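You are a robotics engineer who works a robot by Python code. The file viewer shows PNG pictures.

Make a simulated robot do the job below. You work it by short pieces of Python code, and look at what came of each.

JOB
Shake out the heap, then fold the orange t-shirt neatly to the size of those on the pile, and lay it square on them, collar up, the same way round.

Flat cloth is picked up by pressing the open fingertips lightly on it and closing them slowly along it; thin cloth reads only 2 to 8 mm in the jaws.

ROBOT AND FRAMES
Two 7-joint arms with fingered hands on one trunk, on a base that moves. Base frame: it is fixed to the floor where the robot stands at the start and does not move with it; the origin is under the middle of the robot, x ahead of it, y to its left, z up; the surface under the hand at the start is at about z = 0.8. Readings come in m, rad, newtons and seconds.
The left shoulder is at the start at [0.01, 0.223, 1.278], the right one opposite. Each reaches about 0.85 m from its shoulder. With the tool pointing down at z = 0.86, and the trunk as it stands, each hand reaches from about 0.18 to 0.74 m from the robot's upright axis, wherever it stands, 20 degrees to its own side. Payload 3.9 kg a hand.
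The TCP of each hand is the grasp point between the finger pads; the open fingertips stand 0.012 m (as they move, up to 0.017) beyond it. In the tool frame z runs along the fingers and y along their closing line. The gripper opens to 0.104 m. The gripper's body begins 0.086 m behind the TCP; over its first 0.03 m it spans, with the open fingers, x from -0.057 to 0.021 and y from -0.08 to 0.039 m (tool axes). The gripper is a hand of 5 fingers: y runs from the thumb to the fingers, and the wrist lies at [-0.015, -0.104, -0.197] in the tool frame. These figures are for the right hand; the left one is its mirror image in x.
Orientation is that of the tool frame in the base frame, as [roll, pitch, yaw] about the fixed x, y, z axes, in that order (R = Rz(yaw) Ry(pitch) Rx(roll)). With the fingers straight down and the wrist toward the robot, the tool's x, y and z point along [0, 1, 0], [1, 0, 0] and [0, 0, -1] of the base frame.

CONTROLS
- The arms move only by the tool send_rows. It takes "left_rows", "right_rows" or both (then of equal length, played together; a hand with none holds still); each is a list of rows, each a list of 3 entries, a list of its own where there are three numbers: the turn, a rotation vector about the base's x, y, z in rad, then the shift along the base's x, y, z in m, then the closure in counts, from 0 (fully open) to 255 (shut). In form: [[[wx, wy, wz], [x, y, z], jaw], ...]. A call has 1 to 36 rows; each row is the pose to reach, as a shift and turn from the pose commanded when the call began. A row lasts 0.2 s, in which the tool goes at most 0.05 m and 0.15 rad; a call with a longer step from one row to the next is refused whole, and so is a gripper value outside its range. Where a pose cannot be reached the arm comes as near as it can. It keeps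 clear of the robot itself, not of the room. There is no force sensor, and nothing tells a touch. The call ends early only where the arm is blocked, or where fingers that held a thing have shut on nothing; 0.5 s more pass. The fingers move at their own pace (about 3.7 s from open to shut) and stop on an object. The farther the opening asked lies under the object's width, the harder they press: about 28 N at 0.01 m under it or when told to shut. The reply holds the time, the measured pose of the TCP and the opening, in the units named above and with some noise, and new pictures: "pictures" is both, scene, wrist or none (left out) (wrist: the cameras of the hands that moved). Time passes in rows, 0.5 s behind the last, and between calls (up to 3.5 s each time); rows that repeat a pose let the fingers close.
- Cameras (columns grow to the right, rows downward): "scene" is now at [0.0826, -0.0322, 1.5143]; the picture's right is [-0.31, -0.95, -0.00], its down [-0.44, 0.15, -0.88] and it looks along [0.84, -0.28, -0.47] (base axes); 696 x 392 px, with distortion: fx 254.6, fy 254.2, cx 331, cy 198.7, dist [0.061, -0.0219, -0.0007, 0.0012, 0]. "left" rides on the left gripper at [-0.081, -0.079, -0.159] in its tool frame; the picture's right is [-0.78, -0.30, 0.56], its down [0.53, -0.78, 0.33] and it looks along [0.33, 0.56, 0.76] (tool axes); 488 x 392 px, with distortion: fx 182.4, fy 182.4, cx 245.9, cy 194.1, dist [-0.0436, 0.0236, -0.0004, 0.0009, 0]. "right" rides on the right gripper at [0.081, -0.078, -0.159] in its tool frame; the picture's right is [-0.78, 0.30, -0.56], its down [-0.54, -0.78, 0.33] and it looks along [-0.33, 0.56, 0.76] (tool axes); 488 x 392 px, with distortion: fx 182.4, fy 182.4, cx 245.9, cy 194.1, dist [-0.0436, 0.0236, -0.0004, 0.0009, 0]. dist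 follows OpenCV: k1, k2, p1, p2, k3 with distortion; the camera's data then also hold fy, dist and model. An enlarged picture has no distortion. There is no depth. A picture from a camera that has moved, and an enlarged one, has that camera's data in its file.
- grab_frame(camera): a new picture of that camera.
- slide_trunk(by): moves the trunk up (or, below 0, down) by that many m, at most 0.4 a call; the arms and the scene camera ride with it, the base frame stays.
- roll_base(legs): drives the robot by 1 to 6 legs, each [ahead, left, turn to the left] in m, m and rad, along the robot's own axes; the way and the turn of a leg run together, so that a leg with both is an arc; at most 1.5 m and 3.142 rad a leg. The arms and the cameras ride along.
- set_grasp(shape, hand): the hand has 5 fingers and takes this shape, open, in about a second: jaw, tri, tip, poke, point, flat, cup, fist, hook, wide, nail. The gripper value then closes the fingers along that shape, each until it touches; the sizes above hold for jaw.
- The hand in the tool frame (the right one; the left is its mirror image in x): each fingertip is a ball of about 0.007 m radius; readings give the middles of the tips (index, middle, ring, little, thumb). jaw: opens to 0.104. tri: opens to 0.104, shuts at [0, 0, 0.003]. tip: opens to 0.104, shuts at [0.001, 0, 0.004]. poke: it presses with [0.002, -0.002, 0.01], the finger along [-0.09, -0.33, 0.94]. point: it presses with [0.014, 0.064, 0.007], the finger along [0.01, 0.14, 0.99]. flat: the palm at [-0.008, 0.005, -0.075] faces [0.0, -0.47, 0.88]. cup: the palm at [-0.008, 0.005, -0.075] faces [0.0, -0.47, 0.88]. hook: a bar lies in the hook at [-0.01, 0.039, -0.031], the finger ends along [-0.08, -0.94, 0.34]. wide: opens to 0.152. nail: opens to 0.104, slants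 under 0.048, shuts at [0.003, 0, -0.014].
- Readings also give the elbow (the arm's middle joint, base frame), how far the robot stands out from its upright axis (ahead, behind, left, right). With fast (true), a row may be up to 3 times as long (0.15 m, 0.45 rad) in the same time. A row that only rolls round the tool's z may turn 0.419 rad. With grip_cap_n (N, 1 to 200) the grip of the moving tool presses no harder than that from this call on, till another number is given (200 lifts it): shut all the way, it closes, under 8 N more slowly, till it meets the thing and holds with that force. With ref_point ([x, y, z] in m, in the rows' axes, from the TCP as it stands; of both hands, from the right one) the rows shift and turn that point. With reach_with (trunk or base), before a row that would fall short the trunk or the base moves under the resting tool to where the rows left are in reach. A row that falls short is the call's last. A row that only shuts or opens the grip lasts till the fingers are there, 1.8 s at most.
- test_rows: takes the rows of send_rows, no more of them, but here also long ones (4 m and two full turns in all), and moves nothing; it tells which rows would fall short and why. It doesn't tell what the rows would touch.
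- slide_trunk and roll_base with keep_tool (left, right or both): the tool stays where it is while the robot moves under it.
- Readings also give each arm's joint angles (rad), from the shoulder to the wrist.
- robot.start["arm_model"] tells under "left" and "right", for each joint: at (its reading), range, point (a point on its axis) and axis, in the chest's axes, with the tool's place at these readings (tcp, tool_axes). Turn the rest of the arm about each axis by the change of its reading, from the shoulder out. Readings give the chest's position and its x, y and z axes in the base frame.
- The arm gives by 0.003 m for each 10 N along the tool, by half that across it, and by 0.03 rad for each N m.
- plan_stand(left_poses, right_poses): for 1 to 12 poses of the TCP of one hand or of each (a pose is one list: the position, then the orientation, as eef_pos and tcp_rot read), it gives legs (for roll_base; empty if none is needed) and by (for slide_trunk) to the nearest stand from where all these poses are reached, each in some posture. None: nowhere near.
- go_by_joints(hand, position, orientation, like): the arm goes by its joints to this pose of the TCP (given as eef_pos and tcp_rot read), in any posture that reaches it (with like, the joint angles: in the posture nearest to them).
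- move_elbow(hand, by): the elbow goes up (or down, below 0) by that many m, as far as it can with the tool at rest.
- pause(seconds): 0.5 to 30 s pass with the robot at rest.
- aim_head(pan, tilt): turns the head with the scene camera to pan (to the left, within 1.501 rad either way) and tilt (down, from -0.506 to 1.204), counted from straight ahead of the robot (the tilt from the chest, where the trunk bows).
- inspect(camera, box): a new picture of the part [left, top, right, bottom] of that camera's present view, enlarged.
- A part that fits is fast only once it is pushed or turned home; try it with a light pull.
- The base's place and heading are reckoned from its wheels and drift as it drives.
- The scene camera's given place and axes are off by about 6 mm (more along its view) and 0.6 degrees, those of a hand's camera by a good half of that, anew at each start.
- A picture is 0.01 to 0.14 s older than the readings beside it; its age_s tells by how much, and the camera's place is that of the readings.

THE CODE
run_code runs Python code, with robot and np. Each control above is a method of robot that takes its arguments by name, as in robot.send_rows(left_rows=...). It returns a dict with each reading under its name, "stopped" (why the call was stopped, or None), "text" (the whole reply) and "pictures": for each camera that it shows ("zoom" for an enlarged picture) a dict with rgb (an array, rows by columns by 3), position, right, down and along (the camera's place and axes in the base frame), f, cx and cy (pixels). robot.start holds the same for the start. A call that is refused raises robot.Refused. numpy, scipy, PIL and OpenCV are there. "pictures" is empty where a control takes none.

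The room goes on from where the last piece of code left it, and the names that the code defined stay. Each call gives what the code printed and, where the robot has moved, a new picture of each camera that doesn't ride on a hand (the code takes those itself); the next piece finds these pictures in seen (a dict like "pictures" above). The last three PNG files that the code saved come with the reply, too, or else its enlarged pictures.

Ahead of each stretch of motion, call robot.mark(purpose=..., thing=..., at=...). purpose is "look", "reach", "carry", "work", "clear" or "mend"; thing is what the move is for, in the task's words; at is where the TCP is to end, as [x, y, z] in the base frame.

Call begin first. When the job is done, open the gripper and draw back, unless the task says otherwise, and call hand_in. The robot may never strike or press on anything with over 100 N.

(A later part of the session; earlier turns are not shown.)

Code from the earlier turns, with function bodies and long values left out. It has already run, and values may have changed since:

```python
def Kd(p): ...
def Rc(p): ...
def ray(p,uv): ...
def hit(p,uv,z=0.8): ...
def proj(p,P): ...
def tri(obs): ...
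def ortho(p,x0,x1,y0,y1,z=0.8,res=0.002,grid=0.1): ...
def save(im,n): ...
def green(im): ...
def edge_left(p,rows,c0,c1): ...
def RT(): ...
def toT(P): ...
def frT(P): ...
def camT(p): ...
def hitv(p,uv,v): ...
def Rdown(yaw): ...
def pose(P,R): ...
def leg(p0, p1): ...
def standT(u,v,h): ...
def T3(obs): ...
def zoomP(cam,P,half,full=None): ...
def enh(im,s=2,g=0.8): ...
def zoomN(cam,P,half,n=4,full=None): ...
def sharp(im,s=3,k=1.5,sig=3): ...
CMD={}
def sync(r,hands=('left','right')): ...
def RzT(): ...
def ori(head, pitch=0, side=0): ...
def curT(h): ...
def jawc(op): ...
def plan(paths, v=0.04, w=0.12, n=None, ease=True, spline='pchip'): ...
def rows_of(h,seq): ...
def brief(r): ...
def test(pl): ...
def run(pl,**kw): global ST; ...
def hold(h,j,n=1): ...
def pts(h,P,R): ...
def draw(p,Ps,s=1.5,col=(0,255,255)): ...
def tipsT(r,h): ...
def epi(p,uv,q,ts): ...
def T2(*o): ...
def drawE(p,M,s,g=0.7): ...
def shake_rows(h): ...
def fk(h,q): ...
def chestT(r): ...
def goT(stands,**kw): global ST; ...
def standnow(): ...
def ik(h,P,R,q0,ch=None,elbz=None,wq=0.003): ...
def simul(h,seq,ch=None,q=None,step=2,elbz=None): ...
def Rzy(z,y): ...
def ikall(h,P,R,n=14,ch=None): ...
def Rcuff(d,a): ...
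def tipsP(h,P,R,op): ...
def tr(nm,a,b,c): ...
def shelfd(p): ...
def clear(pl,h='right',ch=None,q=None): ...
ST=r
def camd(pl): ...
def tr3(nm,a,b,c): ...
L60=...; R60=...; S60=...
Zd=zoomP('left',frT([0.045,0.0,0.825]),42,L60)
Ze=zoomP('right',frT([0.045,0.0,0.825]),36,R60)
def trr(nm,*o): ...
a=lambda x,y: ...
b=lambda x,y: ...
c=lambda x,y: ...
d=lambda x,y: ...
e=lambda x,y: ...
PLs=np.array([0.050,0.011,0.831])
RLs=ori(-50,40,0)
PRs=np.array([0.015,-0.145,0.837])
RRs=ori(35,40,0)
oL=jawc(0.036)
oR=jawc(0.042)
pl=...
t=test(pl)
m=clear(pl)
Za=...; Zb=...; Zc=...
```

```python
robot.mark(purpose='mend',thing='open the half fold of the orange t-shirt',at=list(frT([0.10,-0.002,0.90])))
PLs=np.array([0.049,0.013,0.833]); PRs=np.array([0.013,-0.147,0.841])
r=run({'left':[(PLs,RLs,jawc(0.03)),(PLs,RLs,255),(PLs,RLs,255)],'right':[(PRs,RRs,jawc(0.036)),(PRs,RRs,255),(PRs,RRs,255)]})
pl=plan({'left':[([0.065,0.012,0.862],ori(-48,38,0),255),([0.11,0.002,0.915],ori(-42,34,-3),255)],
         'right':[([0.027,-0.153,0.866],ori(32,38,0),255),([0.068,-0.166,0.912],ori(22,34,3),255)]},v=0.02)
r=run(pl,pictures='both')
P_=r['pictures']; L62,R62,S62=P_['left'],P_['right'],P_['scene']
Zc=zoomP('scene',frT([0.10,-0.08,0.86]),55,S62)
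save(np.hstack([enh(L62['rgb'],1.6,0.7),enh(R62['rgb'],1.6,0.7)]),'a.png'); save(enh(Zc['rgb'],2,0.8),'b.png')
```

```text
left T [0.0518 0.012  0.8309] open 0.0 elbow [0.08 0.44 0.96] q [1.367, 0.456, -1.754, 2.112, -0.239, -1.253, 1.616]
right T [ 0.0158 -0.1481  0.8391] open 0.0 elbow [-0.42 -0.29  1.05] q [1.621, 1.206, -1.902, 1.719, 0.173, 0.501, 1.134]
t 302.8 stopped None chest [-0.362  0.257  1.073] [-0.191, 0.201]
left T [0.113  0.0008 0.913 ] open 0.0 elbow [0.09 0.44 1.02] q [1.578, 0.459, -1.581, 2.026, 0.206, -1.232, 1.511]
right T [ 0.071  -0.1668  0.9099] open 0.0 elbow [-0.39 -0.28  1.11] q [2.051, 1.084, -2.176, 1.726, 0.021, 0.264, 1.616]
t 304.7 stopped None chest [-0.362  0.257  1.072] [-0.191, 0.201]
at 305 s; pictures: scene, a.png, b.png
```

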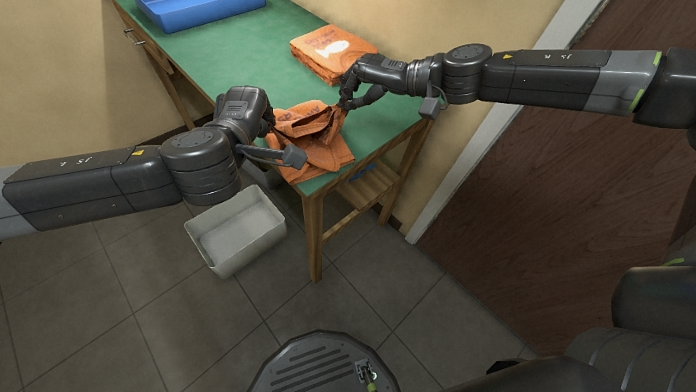

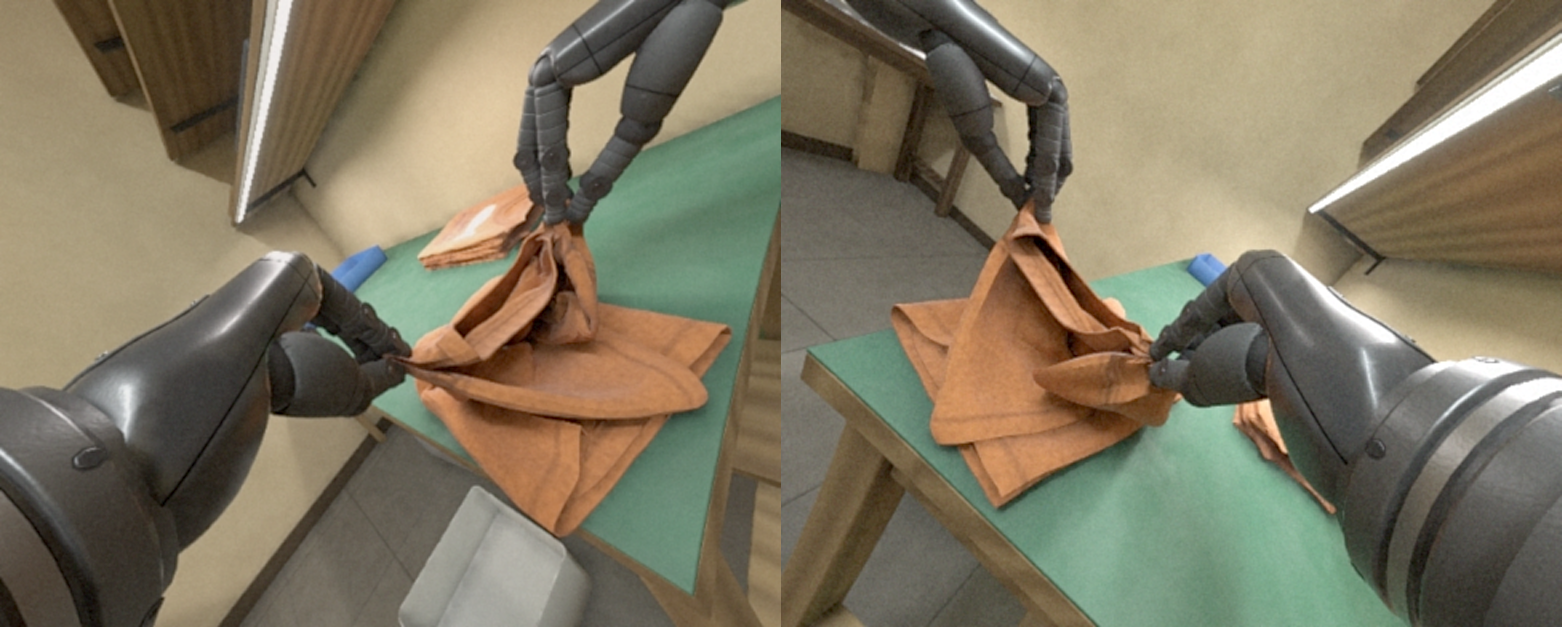

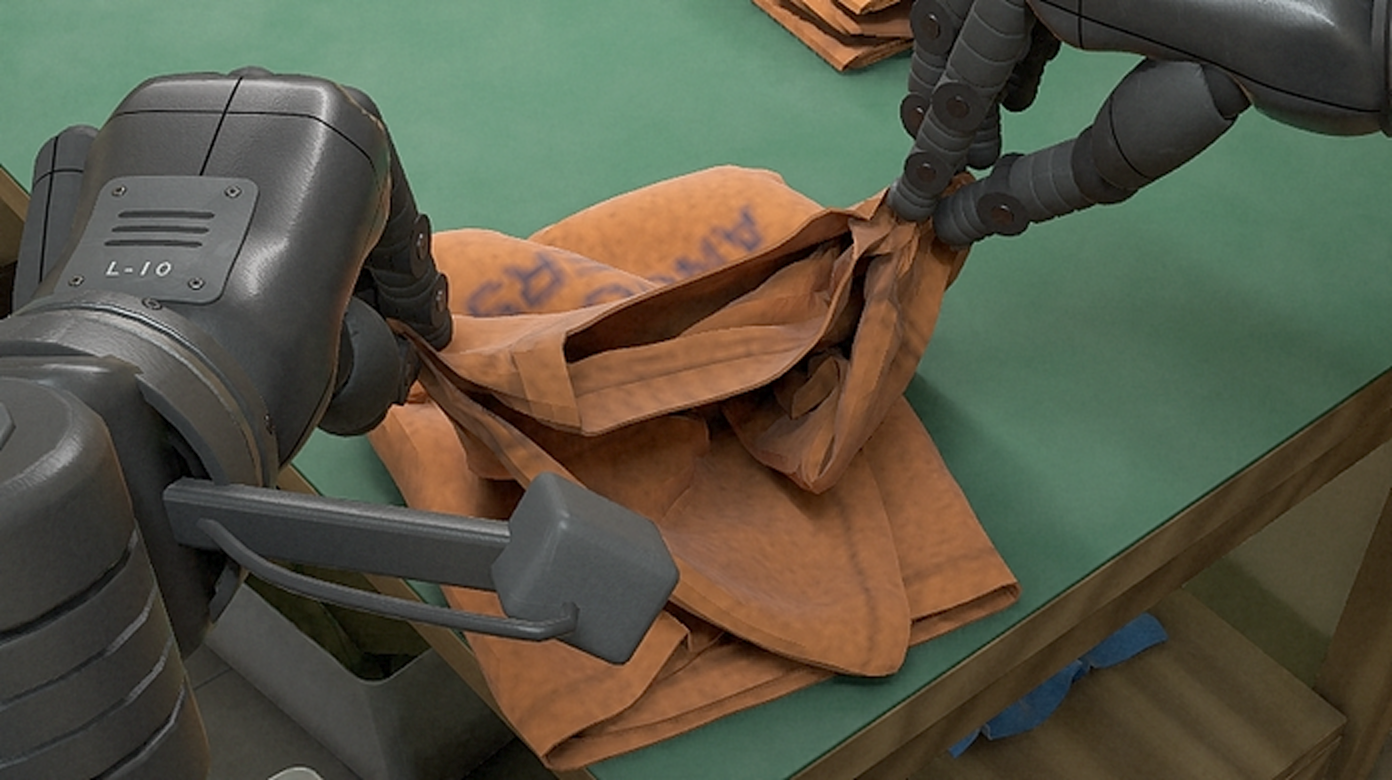

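```python
pl=plan({'left':[([0.19,-0.012,0.995],ori(-35,36,-5),255),([0.275,-0.032,1.035],ori(-28,38,-6),255)],
         'right':[([0.142,-0.19,0.985],ori(10,38,5),255),([0.228,-0.216,1.02],ori(0,44,6),255)]},v=0.03)
t=test(pl); m=clear(pl); print(camd(pl), [round(np.linalg.norm(a[0]-b[0]),3) for a,b in zip(pl['left'],pl['right'])])
def handd(pl): return min(shelfd(P+R.apply(x)) for h in pl for P,R,_ in pl[h] for x in ([-0.058,0.04,-0.11],[-0.058,0.05,-0.06],[0.02,0.04,-0.11],[0.058,0.04,-0.11] if h=='left' else [0,0,0]))
hd=handd(pl); print(hd)
if 'short' not in t['text'] and m[0]>0.085 and m[1]>0.08 and hd>0.04:
    robot.mark(purpose='mend',thing='open the half fold of the orange t-shirt',at=list(frT([0.275,-0.032,1.035])))
    r=run(pl,pictures='both')
    P_=r['pictures']; L63,R63,S63=P_['left'],P_['right'],P_['scene']
    Zc=zoomP('scene',frT([0.17,-0.09,0.92]),90,S63)
    save(np.hstack([enh(L63['rgb'],1.6,0.7),enh(R63['rgb'],1.6,0.7)]),'a.png'); save(enh(Zc['rgb'],2,0.7),'b.png')
```

```text
9 rows: every row is in reach
right shelf dist elbow/forearm/cam, wall dist elbow [0.307 0.132 0.155 0.266] last elbow [-0.28 -0.25  1.13]
0.15127165456392075 [np.float64(0.175), np.float64(0.178), np.float64(0.181), np.float64(0.183), np.float64(0.186), np.float64(0.188), np.float64(0.189), np.float64(0.19), np.float64(0.19)]
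0.06528262556821837
left T [ 0.2785 -0.0335  1.0334] open 0.0 elbow [0.09 0.39 1.08] q [1.761, 0.333, -1.459, 1.452, 0.412, -1.044, 1.342]
right T [ 0.2317 -0.2168  1.0179] open 0.0 elbow [-0.28 -0.25  1.13] q [1.988, 0.738, -1.977, 1.293, 0.154, 0.023, 1.745]
t 311.0 stopped None chest [-0.361  0.256  1.073] [-0.191, 0.201]
at 311 s; pictures: scene, a.png, b.png
```

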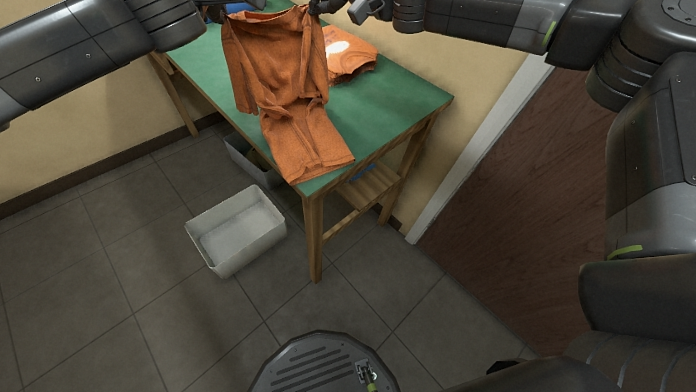

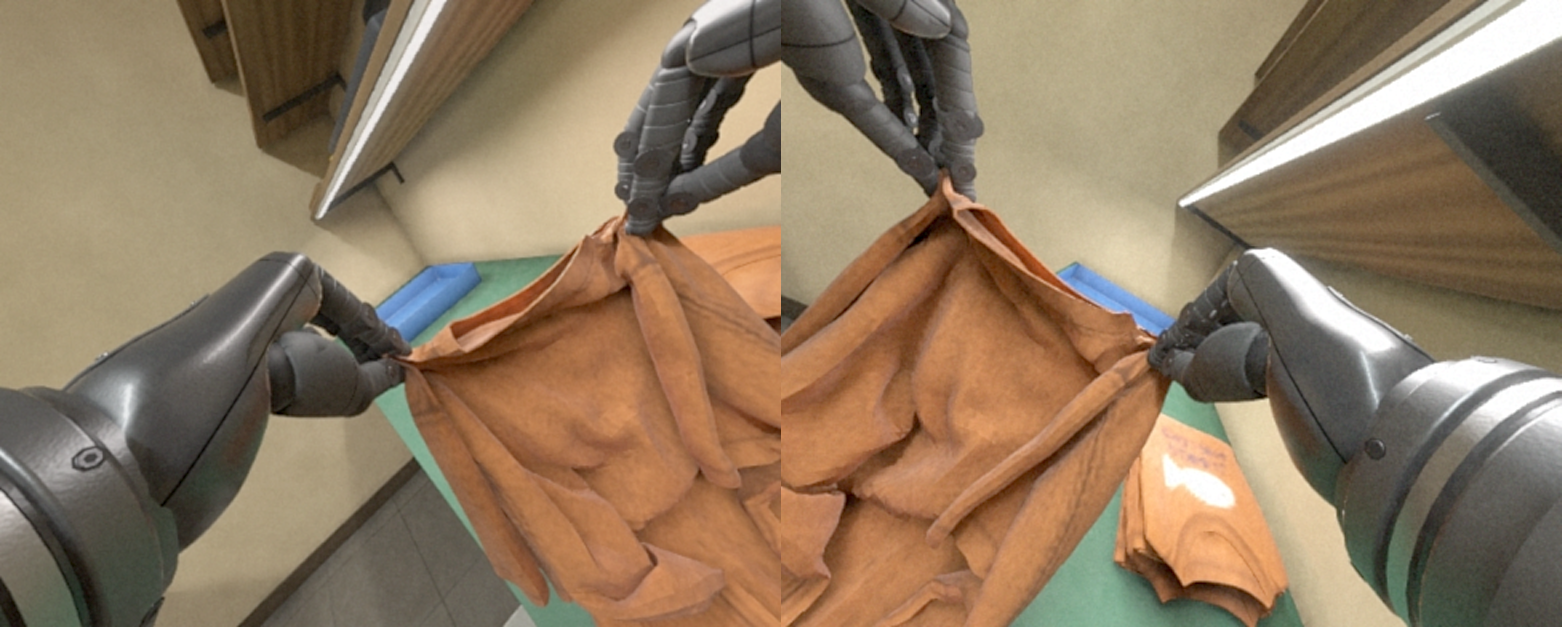

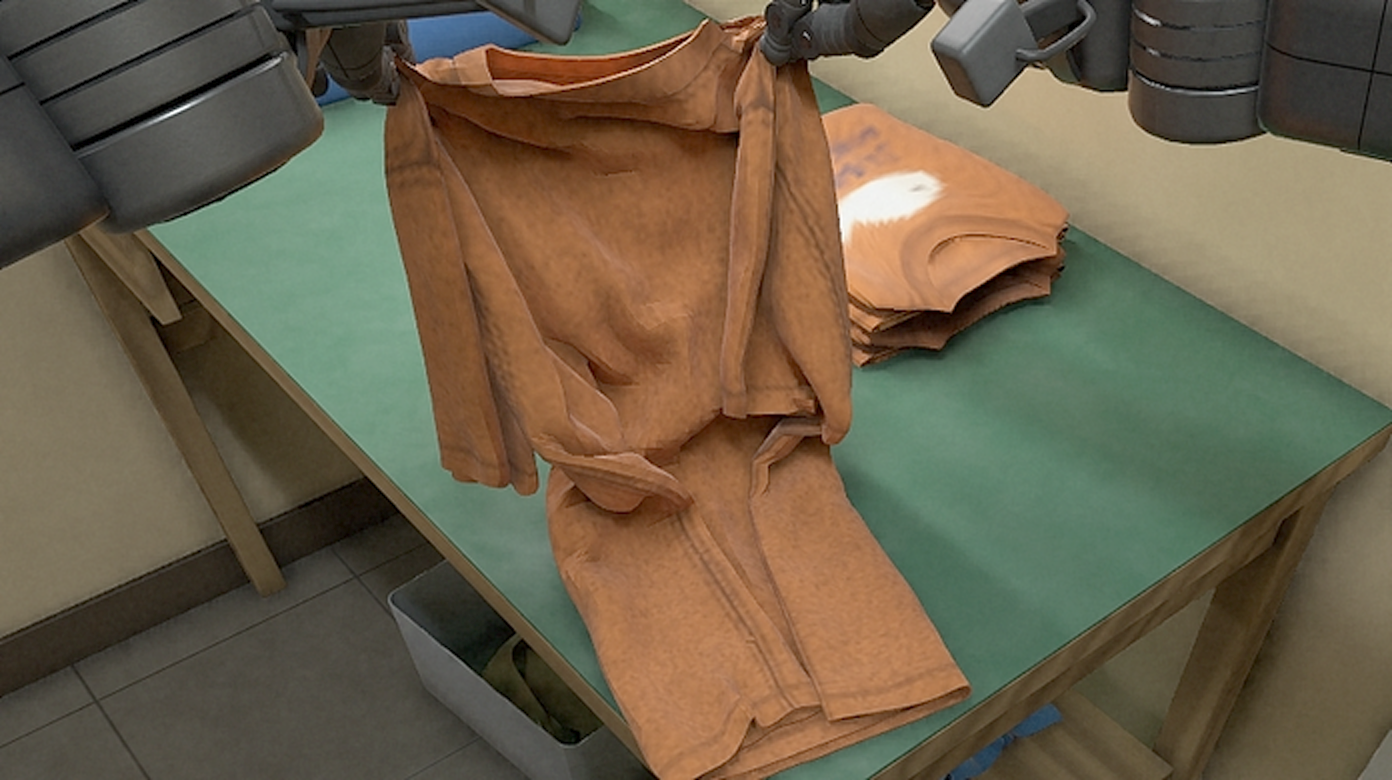

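```python
robot.mark(purpose='mend',thing='open the half fold of the orange t-shirt',at=list(frT([0.478,-0.06,0.83])))
r=goT([(-0.165,0.235,-24.75)],keep_tool='both')
pl=plan({'left':[([0.345,-0.043,0.975],ori(-26,26,-6),255),([0.42,-0.053,0.90],ori(-24,12,-6),255),([0.462,-0.058,0.852],ori(-22,2,-6),255)],
         'right':[([0.298,-0.226,0.965],ori(0,30,6),255),([0.374,-0.236,0.895],ori(-2,14,6),255),([0.416,-0.241,0.852],ori(-4,2,5),255)]},v=0.025)
t=test(pl); m=clear(pl); print(camd(pl), [round(np.linalg.norm(a[0]-b[0]),3) for a,b in zip(pl['left'],pl['right'])]); hd=handd(pl); print(hd)
if 'short' not in t['text'] and m[0]>0.085 and m[1]>0.08 and hd>0.04:
    r=run(pl,pictures='both')
    P_=r['pictures']; L64,R64,S64=P_['left'],P_['right'],P_['scene']
    Zc=zoomP('scene',frT([0.25,-0.08,0.81]),84,S64)
    save(np.hstack([enh(L64['rgb'],1.6,0.7),enh(R64['rgb'],1.6,0.7)]),'a.png'); save(enh(Zc['rgb'],2,0.8),'b.png')
    save(np.hstack([ortho(camT(p),-0.02,0.58,-0.32,0.08,0.805,0.0008,0.05) for p in (S64,L64,R64)]),'c.png')
```

```text
left T [ 0.2772 -0.0341  1.033 ] open 0.0 elbow [0.29 0.34 1.09] q [1.792, 0.255, -1.449, 2.079, 0.384, -1.703, 1.604]
right T [ 0.2312 -0.2171  1.018 ] open 0.0 elbow [-0.27 -0.31  1.12] q [2.513, 1.332, -2.396, 2.103, 0.312, -0.18, 1.485]
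t 316.2 stopped None chest [-0.155  0.226  1.073] [-0.19, 0.201]
stand [ -0.1689   0.2316 -24.8091]
12 rows: every row is in reach
right shelf dist elbow/forearm/cam, wall dist elbow [0.101 0.071 0.138 0.24 ] last elbow [ 0.01 -0.23  1.11]
0.0861153703751796 [np.float64(0.189), np.float64(0.189), np.float64(0.189), np.float64(0.189), np.float64(0.189), np.float64(0.189), np.float64(0.189), np.float64(0.189), np.float64(0.189), np.float64(0.189), np.float64(0.189), np.float64(0.189)]
0.07158932287918764
at 316 s; pictures: scene
```

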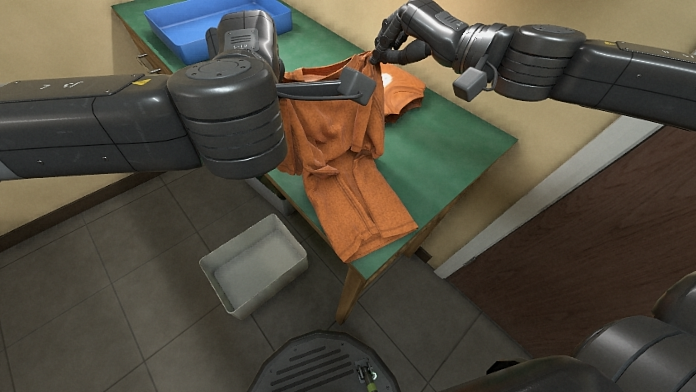

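```python
r=robot.move_elbow(hand='right',by=-0.06); ST=r; brief(r)
pl=plan({'left':[([0.345,-0.043,0.97],ori(-26,30,-6),255),([0.42,-0.053,0.897],ori(-24,15,-6),255),([0.462,-0.058,0.852],ori(-22,3,-6),255)],
         'right':[([0.298,-0.226,0.96],ori(0,35,6),255),([0.374,-0.236,0.892],ori(-2,18,6),255),([0.416,-0.241,0.852],ori(-4,4,5),255)]},v=0.025)
t=test(pl); m=clear(pl); print(camd(pl)); hd=handd(pl); print(hd)
if 'short' not in t['text'] and m[0]>0.085 and m[1]>0.085 and hd>0.04:
    r=run(pl,pictures='both')
    P_=r['pictures']; L64,R64,S64=P_['left'],P_['right'],P_['scene']
    Zc=zoomP('scene',frT([0.25,-0.08,0.81]),84,S64)
    save(np.hstack([enh(L64['rgb'],1.6,0.7),enh(R64['rgb'],1.6,0.7)]),'a.png'); save(enh(Zc['rgb'],2,0.8),'b.png')
    save(np.hstack([ortho(camT(p),-0.02,0.58,-0.32,0.08,0.805,0.0008,0.05) for p in (S64,L64,R64)]),'c.png')
```

```text
left T [ 0.2779 -0.0342  1.0328] open 0.0 elbow [0.29 0.34 1.09] q [1.791, 0.253, -1.442, 2.077, 0.382, -1.707, 1.597]
right T [ 0.2318 -0.2171  1.0179] open 0.0 elbow [-0.28 -0.31  1.07] q [1.695, 1.4, -1.473, 2.103, 0.887, -0.297, 0.805]
t 318.7 stopped None chest [-0.154  0.225  1.072] [-0.19, 0.201]
12 rows: every row is in reach
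right shelf dist elbow/forearm/cam, wall dist elbow [0.159 0.136 0.153 0.23 ] last elbow [-0.01 -0.25  1.06]
0.0876429456789379
0.07274693676399659
left T [ 0.4617 -0.0581  0.8515] open 0.0 elbow [0.28 0.31 1.03] q [1.59, 0.164, -1.424, 1.105, 0.846, -1.169, 1.105]
right T [ 0.4163 -0.2407  0.8514] open 0.0 elbow [-0.01 -0.25  1.06] q [1.709, 0.536, -1.655, 0.984, 1.627, -0.773, 0.113]
t 322.0 stopped None chest [-0.153  0.226  1.072] [-0.19, 0.201]
at 322 s; pictures: scene, a.png, b.png, c.png
```

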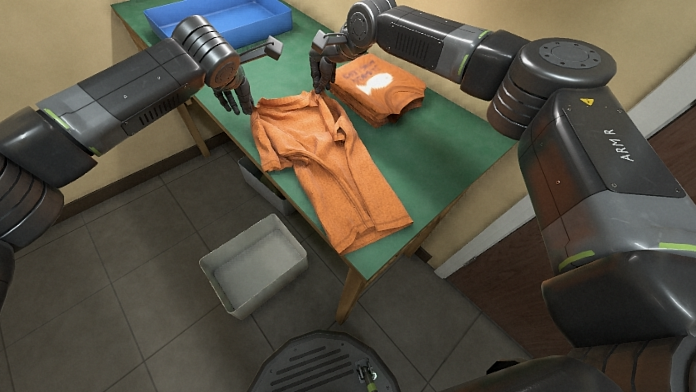

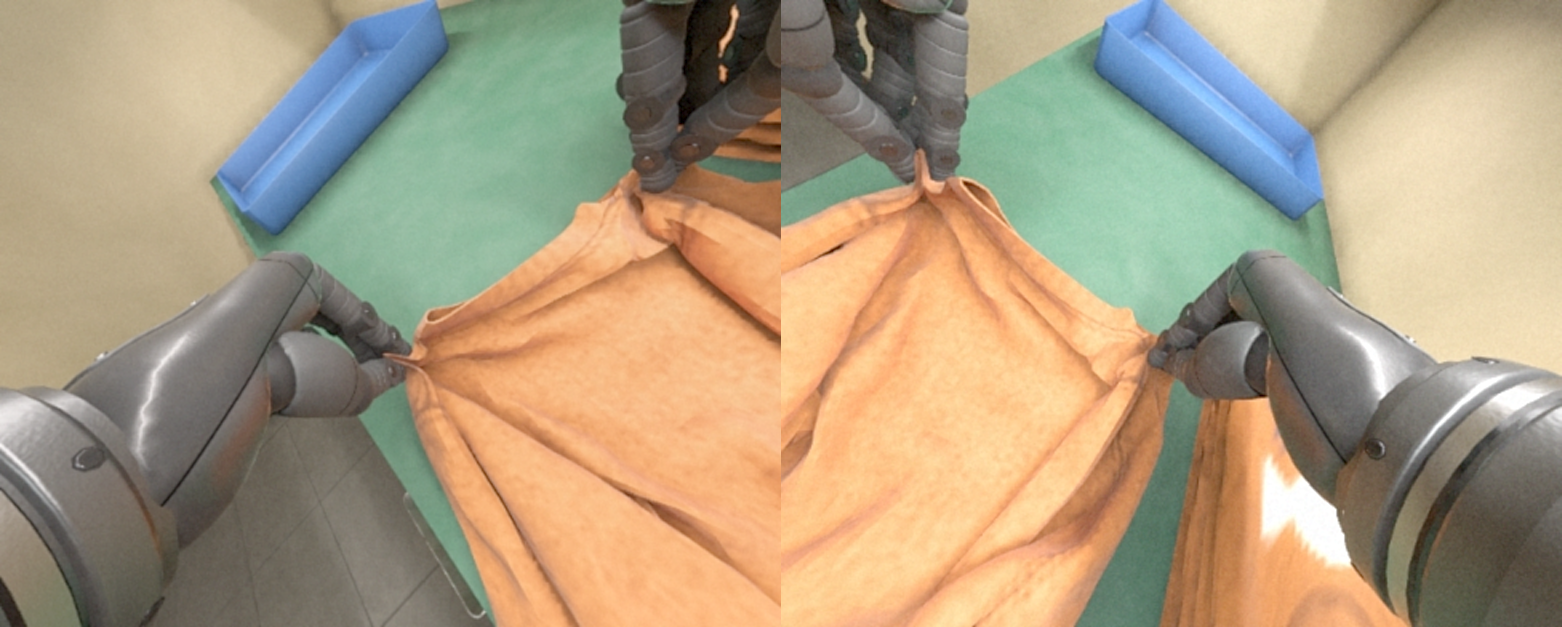

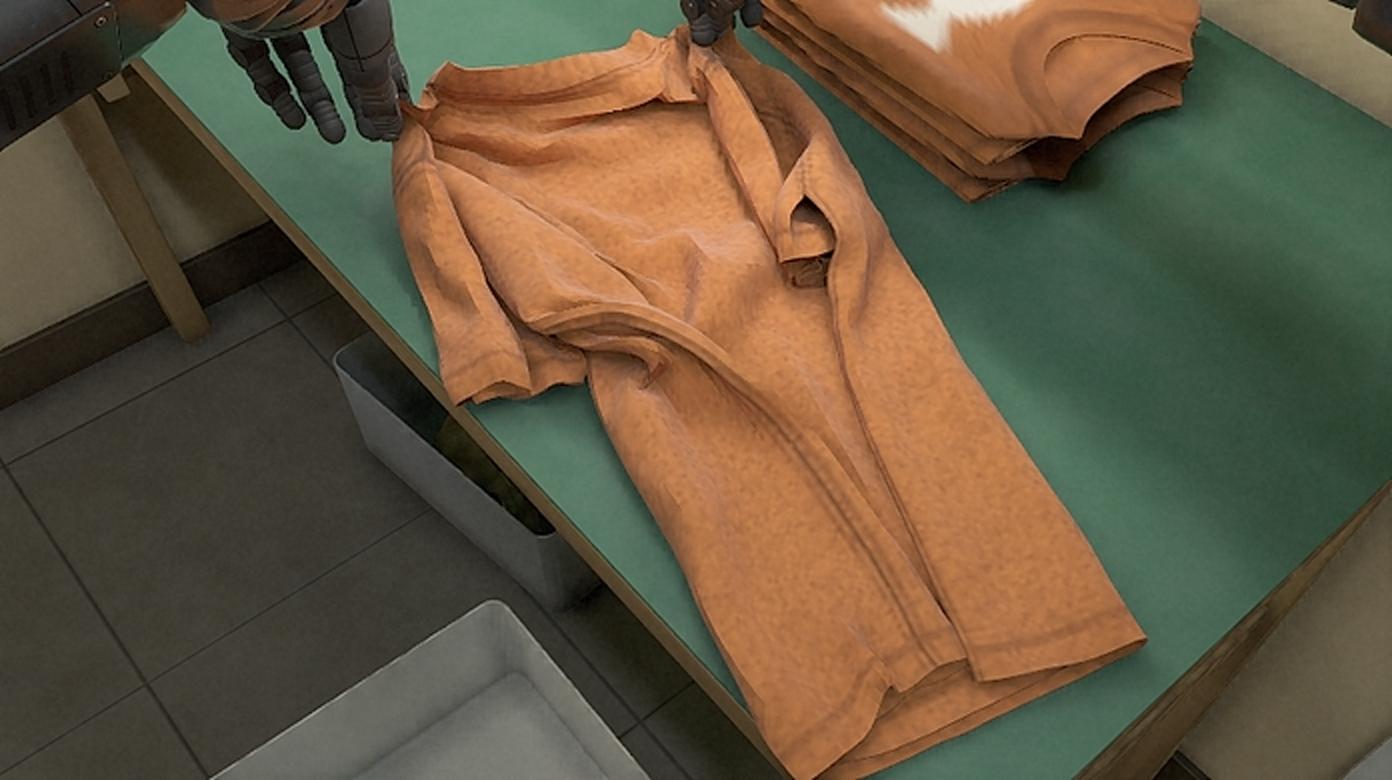

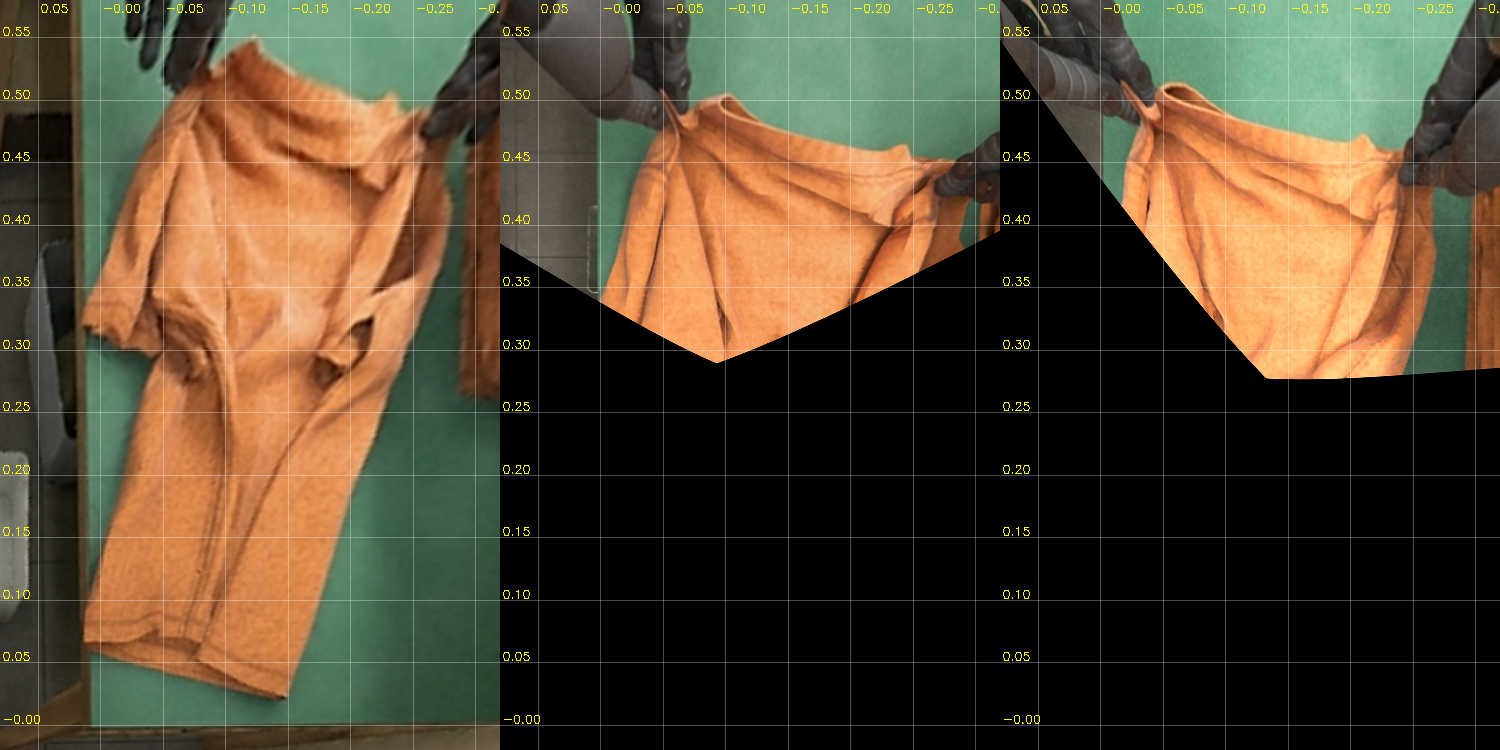

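```python
robot.mark(purpose='mend',thing='open the half fold of the orange t-shirt',at=list(frT([0.476,-0.056,0.824])))
Ra=ori(-22,-6,-5); Rb=ori(-4,-6,4)
pl=plan({'left':[([0.476,-0.056,0.824],Ra,255)],'right':[([0.428,-0.238,0.824],Rb,255)]},v=0.012)
m=clear(pl); r=run(pl)
robot.mark(purpose='clear',thing='shoulder corners of the orange t-shirt',at=list(frT([0.49,-0.056,0.856])))
def rel(P,R,d):
    P=np.array(P); d=np.array(d); z=np.array([0,0,1.])
    return [(P+d*0.003+z*0.0005,R,jawc(0.007)),(P+d*0.006+z*0.001,R,jawc(0.014)),(P+d*0.009+z*0.002,R,jawc(0.021)),(P+d*0.012+z*0.004,R,jawc(0.028)),(P+d*0.014+z*0.010,R,jawc(0.032)),(P+d*0.015+z*0.018,R,jawc(0.032)),(P+d*0.015+z*0.026,R,jawc(0.032))]
r=run({'left':rel([0.476,-0.056,0.824],Ra,[0.95,-0.2,0]),'right':rel([0.428,-0.238,0.824],Rb,[1,0,0])},pictures='both')
P_=r['pictures']; L65,R65,S65=P_['left'],P_['right'],P_['scene']
Zc=zoomP('scene',frT([0.36,-0.12,0.81]),48,S65)
Za=zoomP('left',frT([0.45,-0.08,0.82]),80,L65); Zb=zoomP('right',frT([0.41,-0.21,0.82]),80,R65)
save(np.hstack([enh(Za['rgb'],1.6,0.9),enh(Zb['rgb'],1.6,0.9)]),'a.png'); save(enh(Zc['rgb'],2,0.8),'b.png')
save(np.hstack([ortho(camT(p),-0.02,0.58,-0.32,0.08,0.805,0.0008,0.05) for p in (S65,L65,R65)]),'c.png')
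```

```text
right shelf dist elbow/forearm/cam, wall dist elbow [0.159 0.142 0.19  0.306] last elbow [ 0.05 -0.2   1.05]
left T [ 0.4763 -0.0567  0.8237] open 0.0 elbow [0.27 0.27 1.03] q [1.58, 0.042, -1.379, 0.78, 1.0, -1.168, 0.86]
right T [ 0.4284 -0.2372  0.8242] open 0.0 elbow [ 0.04 -0.2   1.05] q [1.674, 0.305, -1.621, 0.588, 1.717, -0.969, -0.091]
t 323.8 stopped None chest [-0.152  0.225  1.072] [-0.19, 0.201]
left T [ 0.491  -0.059   0.8499] open 0.0297 elbow [0.26 0.26 1.04] q [1.627, -0.005, -1.342, 0.663, 1.028, -1.178, 0.773]
right T [ 0.4452 -0.2387  0.8495] open 0.0329 elbow [ 0.07 -0.16  1.06] q [1.702, 0.157, -1.56, 0.298, 1.751, -1.045, -0.244]
t 326.4 stopped None chest [-0.152  0.226  1.072] [-0.19, 0.201]
at 327 s; pictures: scene, a.png, b.png, c.png
```

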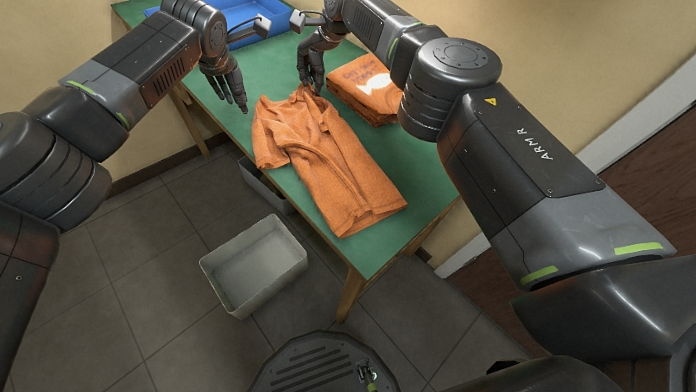

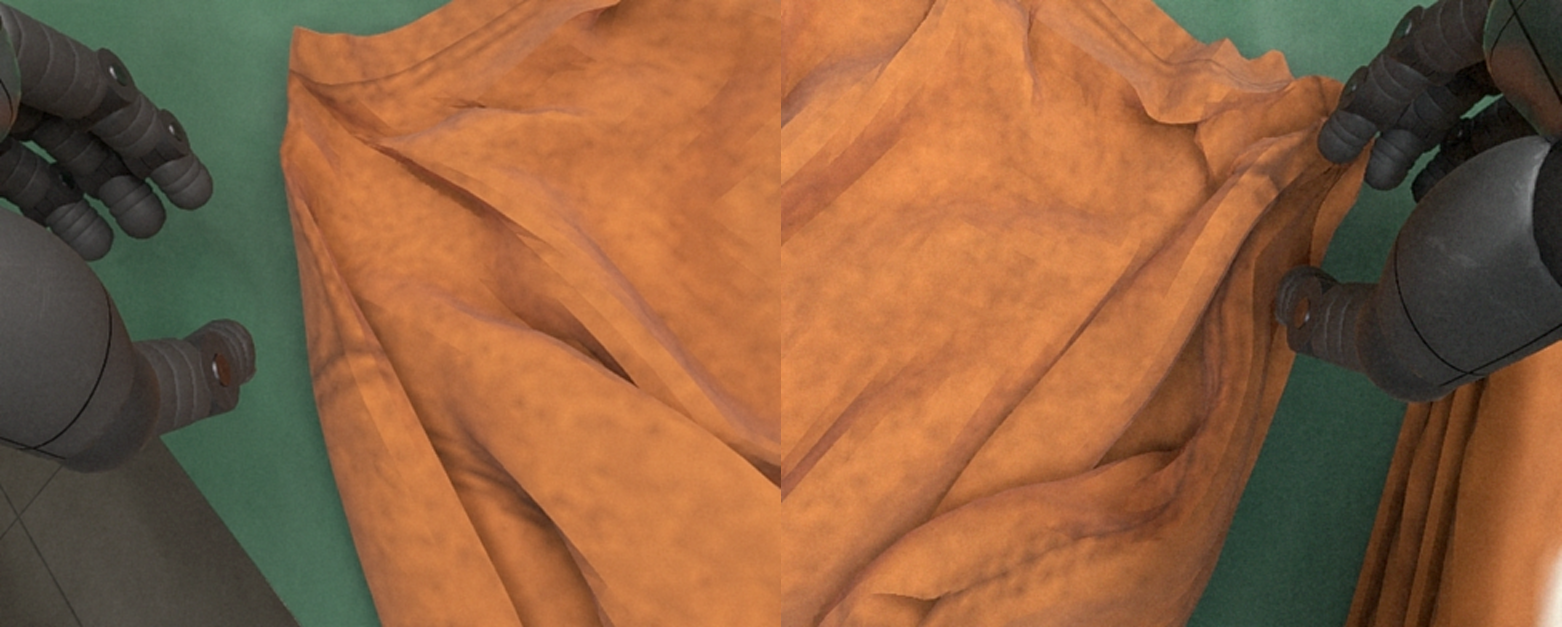

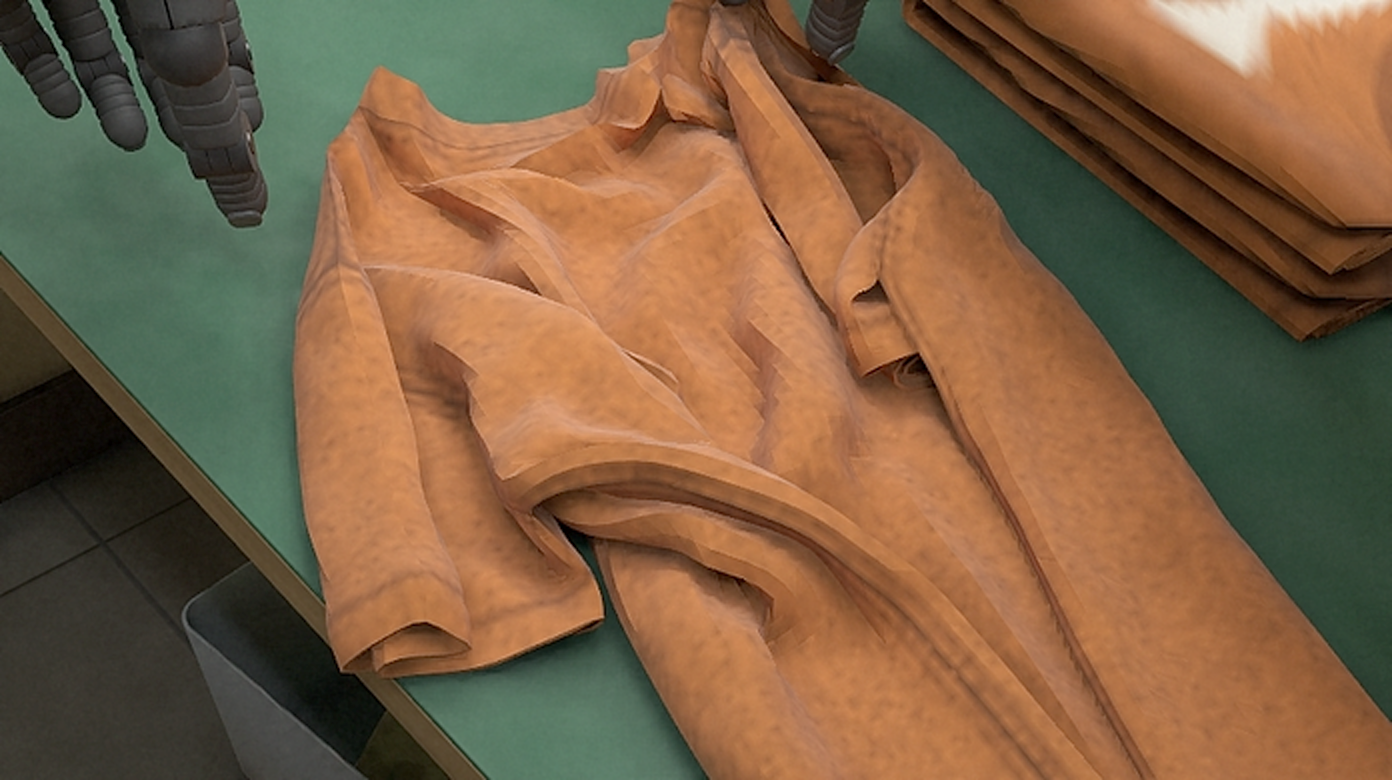

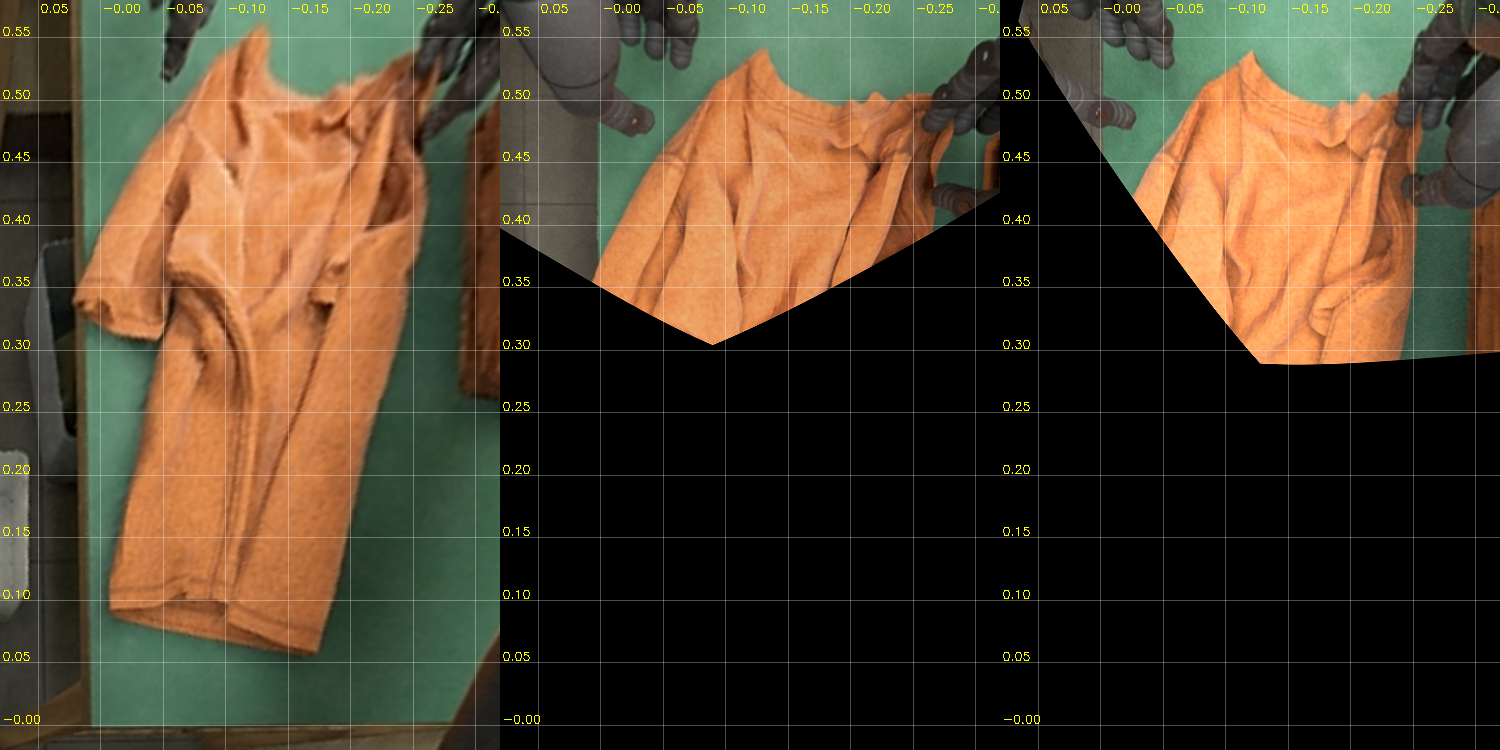

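```python
robot.mark(purpose='mend',thing='right shoulder of the orange t-shirt',at=list(frT([0.422,-0.243,0.848])))
pl=plan({'right':[([0.422,-0.243,0.848],Rb,None)]},v=0.012)
r=run(pl)
r=robot.set_grasp(shape='tip',hand='right'); r=robot.set_grasp(shape='tip',hand='left'); ST=r; CMD['left'][2]=0.; CMD['right'][2]=0.; brief(r)
L66,R66,S66=[robot.grab_frame(camera=c)['pictures'][c] for c in ('left','right','scene')]
Zc=zoomP('scene',frT([0.38,-0.18,0.81]),36,S66)
Za=zoomP('left',frT([0.40,-0.19,0.82]),60,L66); Zb=zoomP('right',frT([0.39,-0.19,0.82]),75,R66)
save(np.hstack([enh(Za['rgb'],1.6,0.9),enh(Zb['rgb'],1.6,0.9)]),'a.png'); save(enh(Zc['rgb'],2,0.8),'b.png')
save(np.hstack([ortho(camT(p),-0.02,0.58,-0.32,0.08,0.805,0.0008,0.05) for p in (S66,L66,R66)]),'c.png')
```

```text
left T [ 0.4903 -0.0592  0.8499] open 0.0297 elbow [0.26 0.26 1.04] q [1.625, -0.005, -1.342, 0.665, 1.026, -1.18, 0.775]
right T [ 0.4226 -0.2431  0.8477] open 0.0329 elbow [ 0.04 -0.21  1.06] q [1.707, 0.342, -1.597, 0.641, 1.691, -1.009, -0.065]
t 328.2 stopped None chest [-0.152  0.225  1.072] [-0.19, 0.201]
left T [ 0.4902 -0.0593  0.85  ] open 0.0973 elbow [0.26 0.26 1.04] q [1.625, -0.005, -1.342, 0.665, 1.026, -1.18, 0.775]
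right T [ 0.4226 -0.2432  0.8479] open 0.0934 elbow [ 0.04 -0.21  1.06] q [1.707, 0.342, -1.597, 0.639, 1.691, -1.009, -0.066]
t 330.1 stopped None chest [-0.152  0.225  1.072] [-0.19, 0.201]
at 331 s; pictures: scene, a.png, b.png, c.png
```

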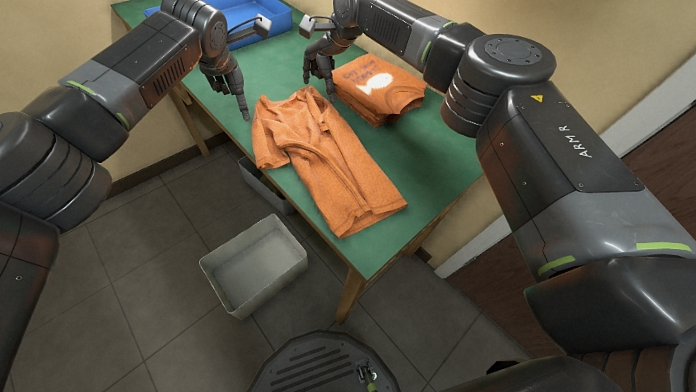

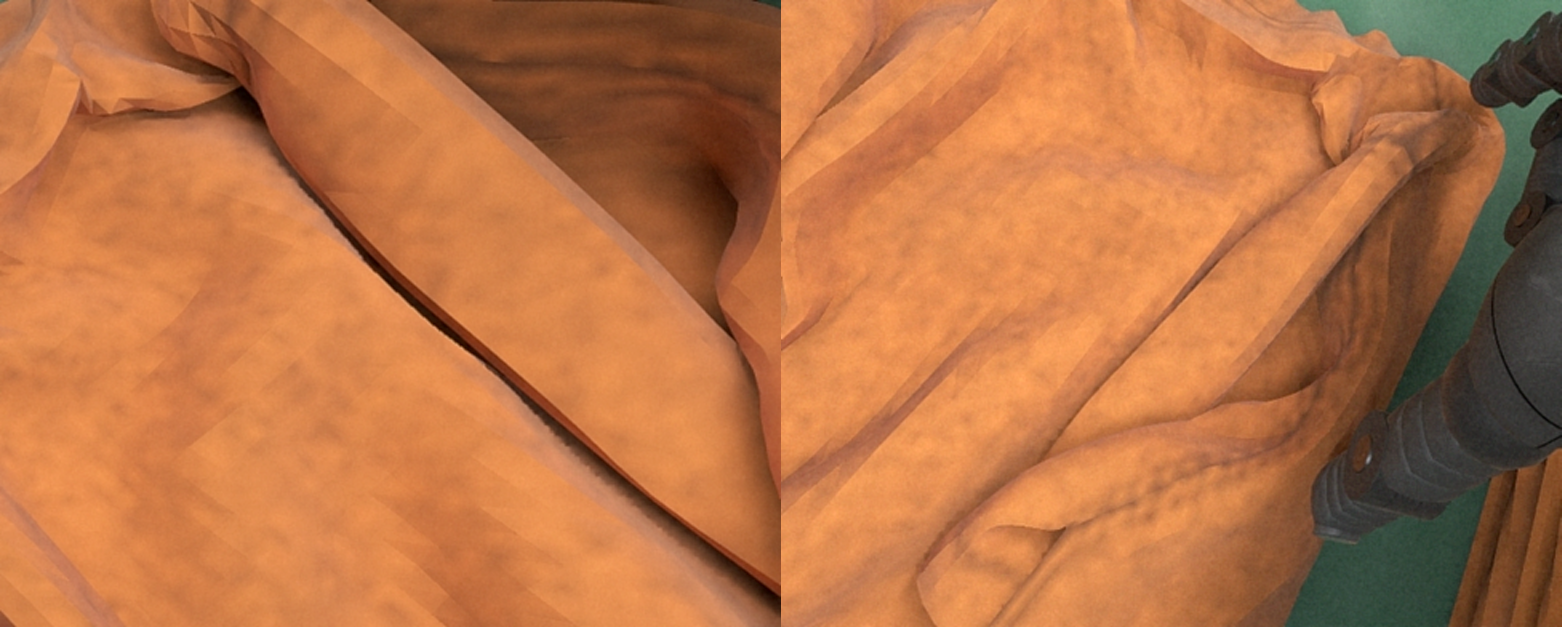

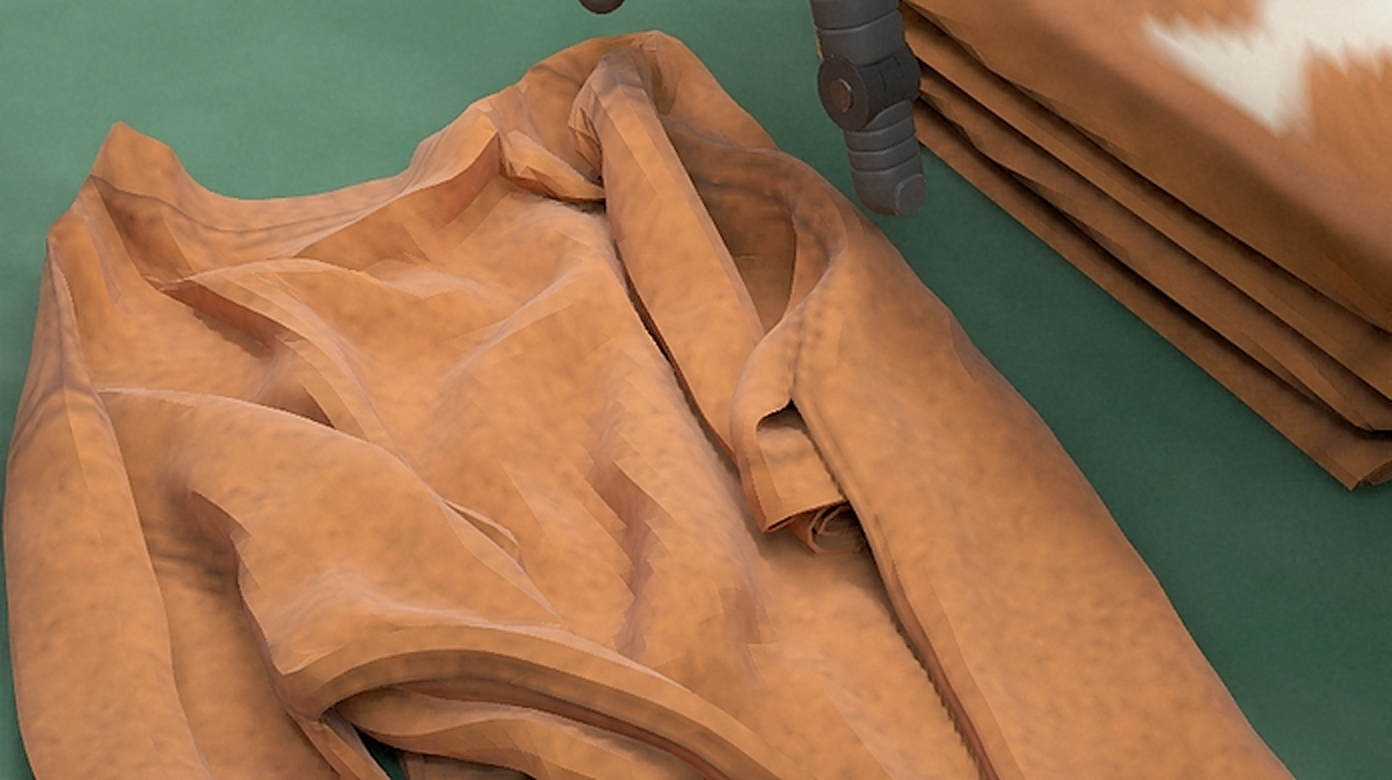

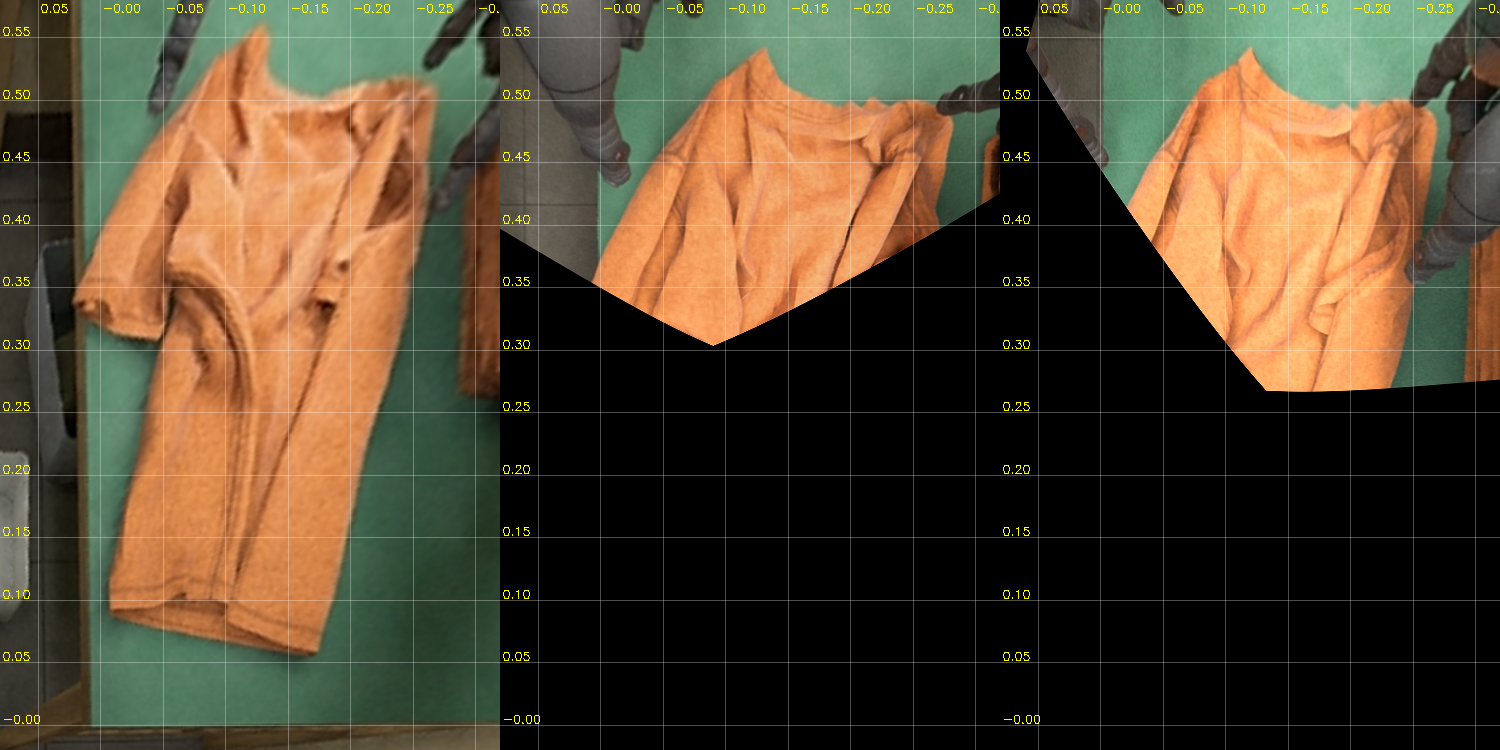

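```python
Zc=zoomP('scene',frT([0.335,-0.178,0.815]),12,S66); Zd=zoomP('scene',frT([0.32,-0.02,0.81]),18,S66)
save(enh(Zc['rgb'],2,0.7),'a.png'); save(enh(Zd['rgb'],2,0.7),'b.png')
print(Zc['f'],Zd['f'])
```

```text
3947.6 2761.5
at 333 s; pictures: a.png, b.png
```

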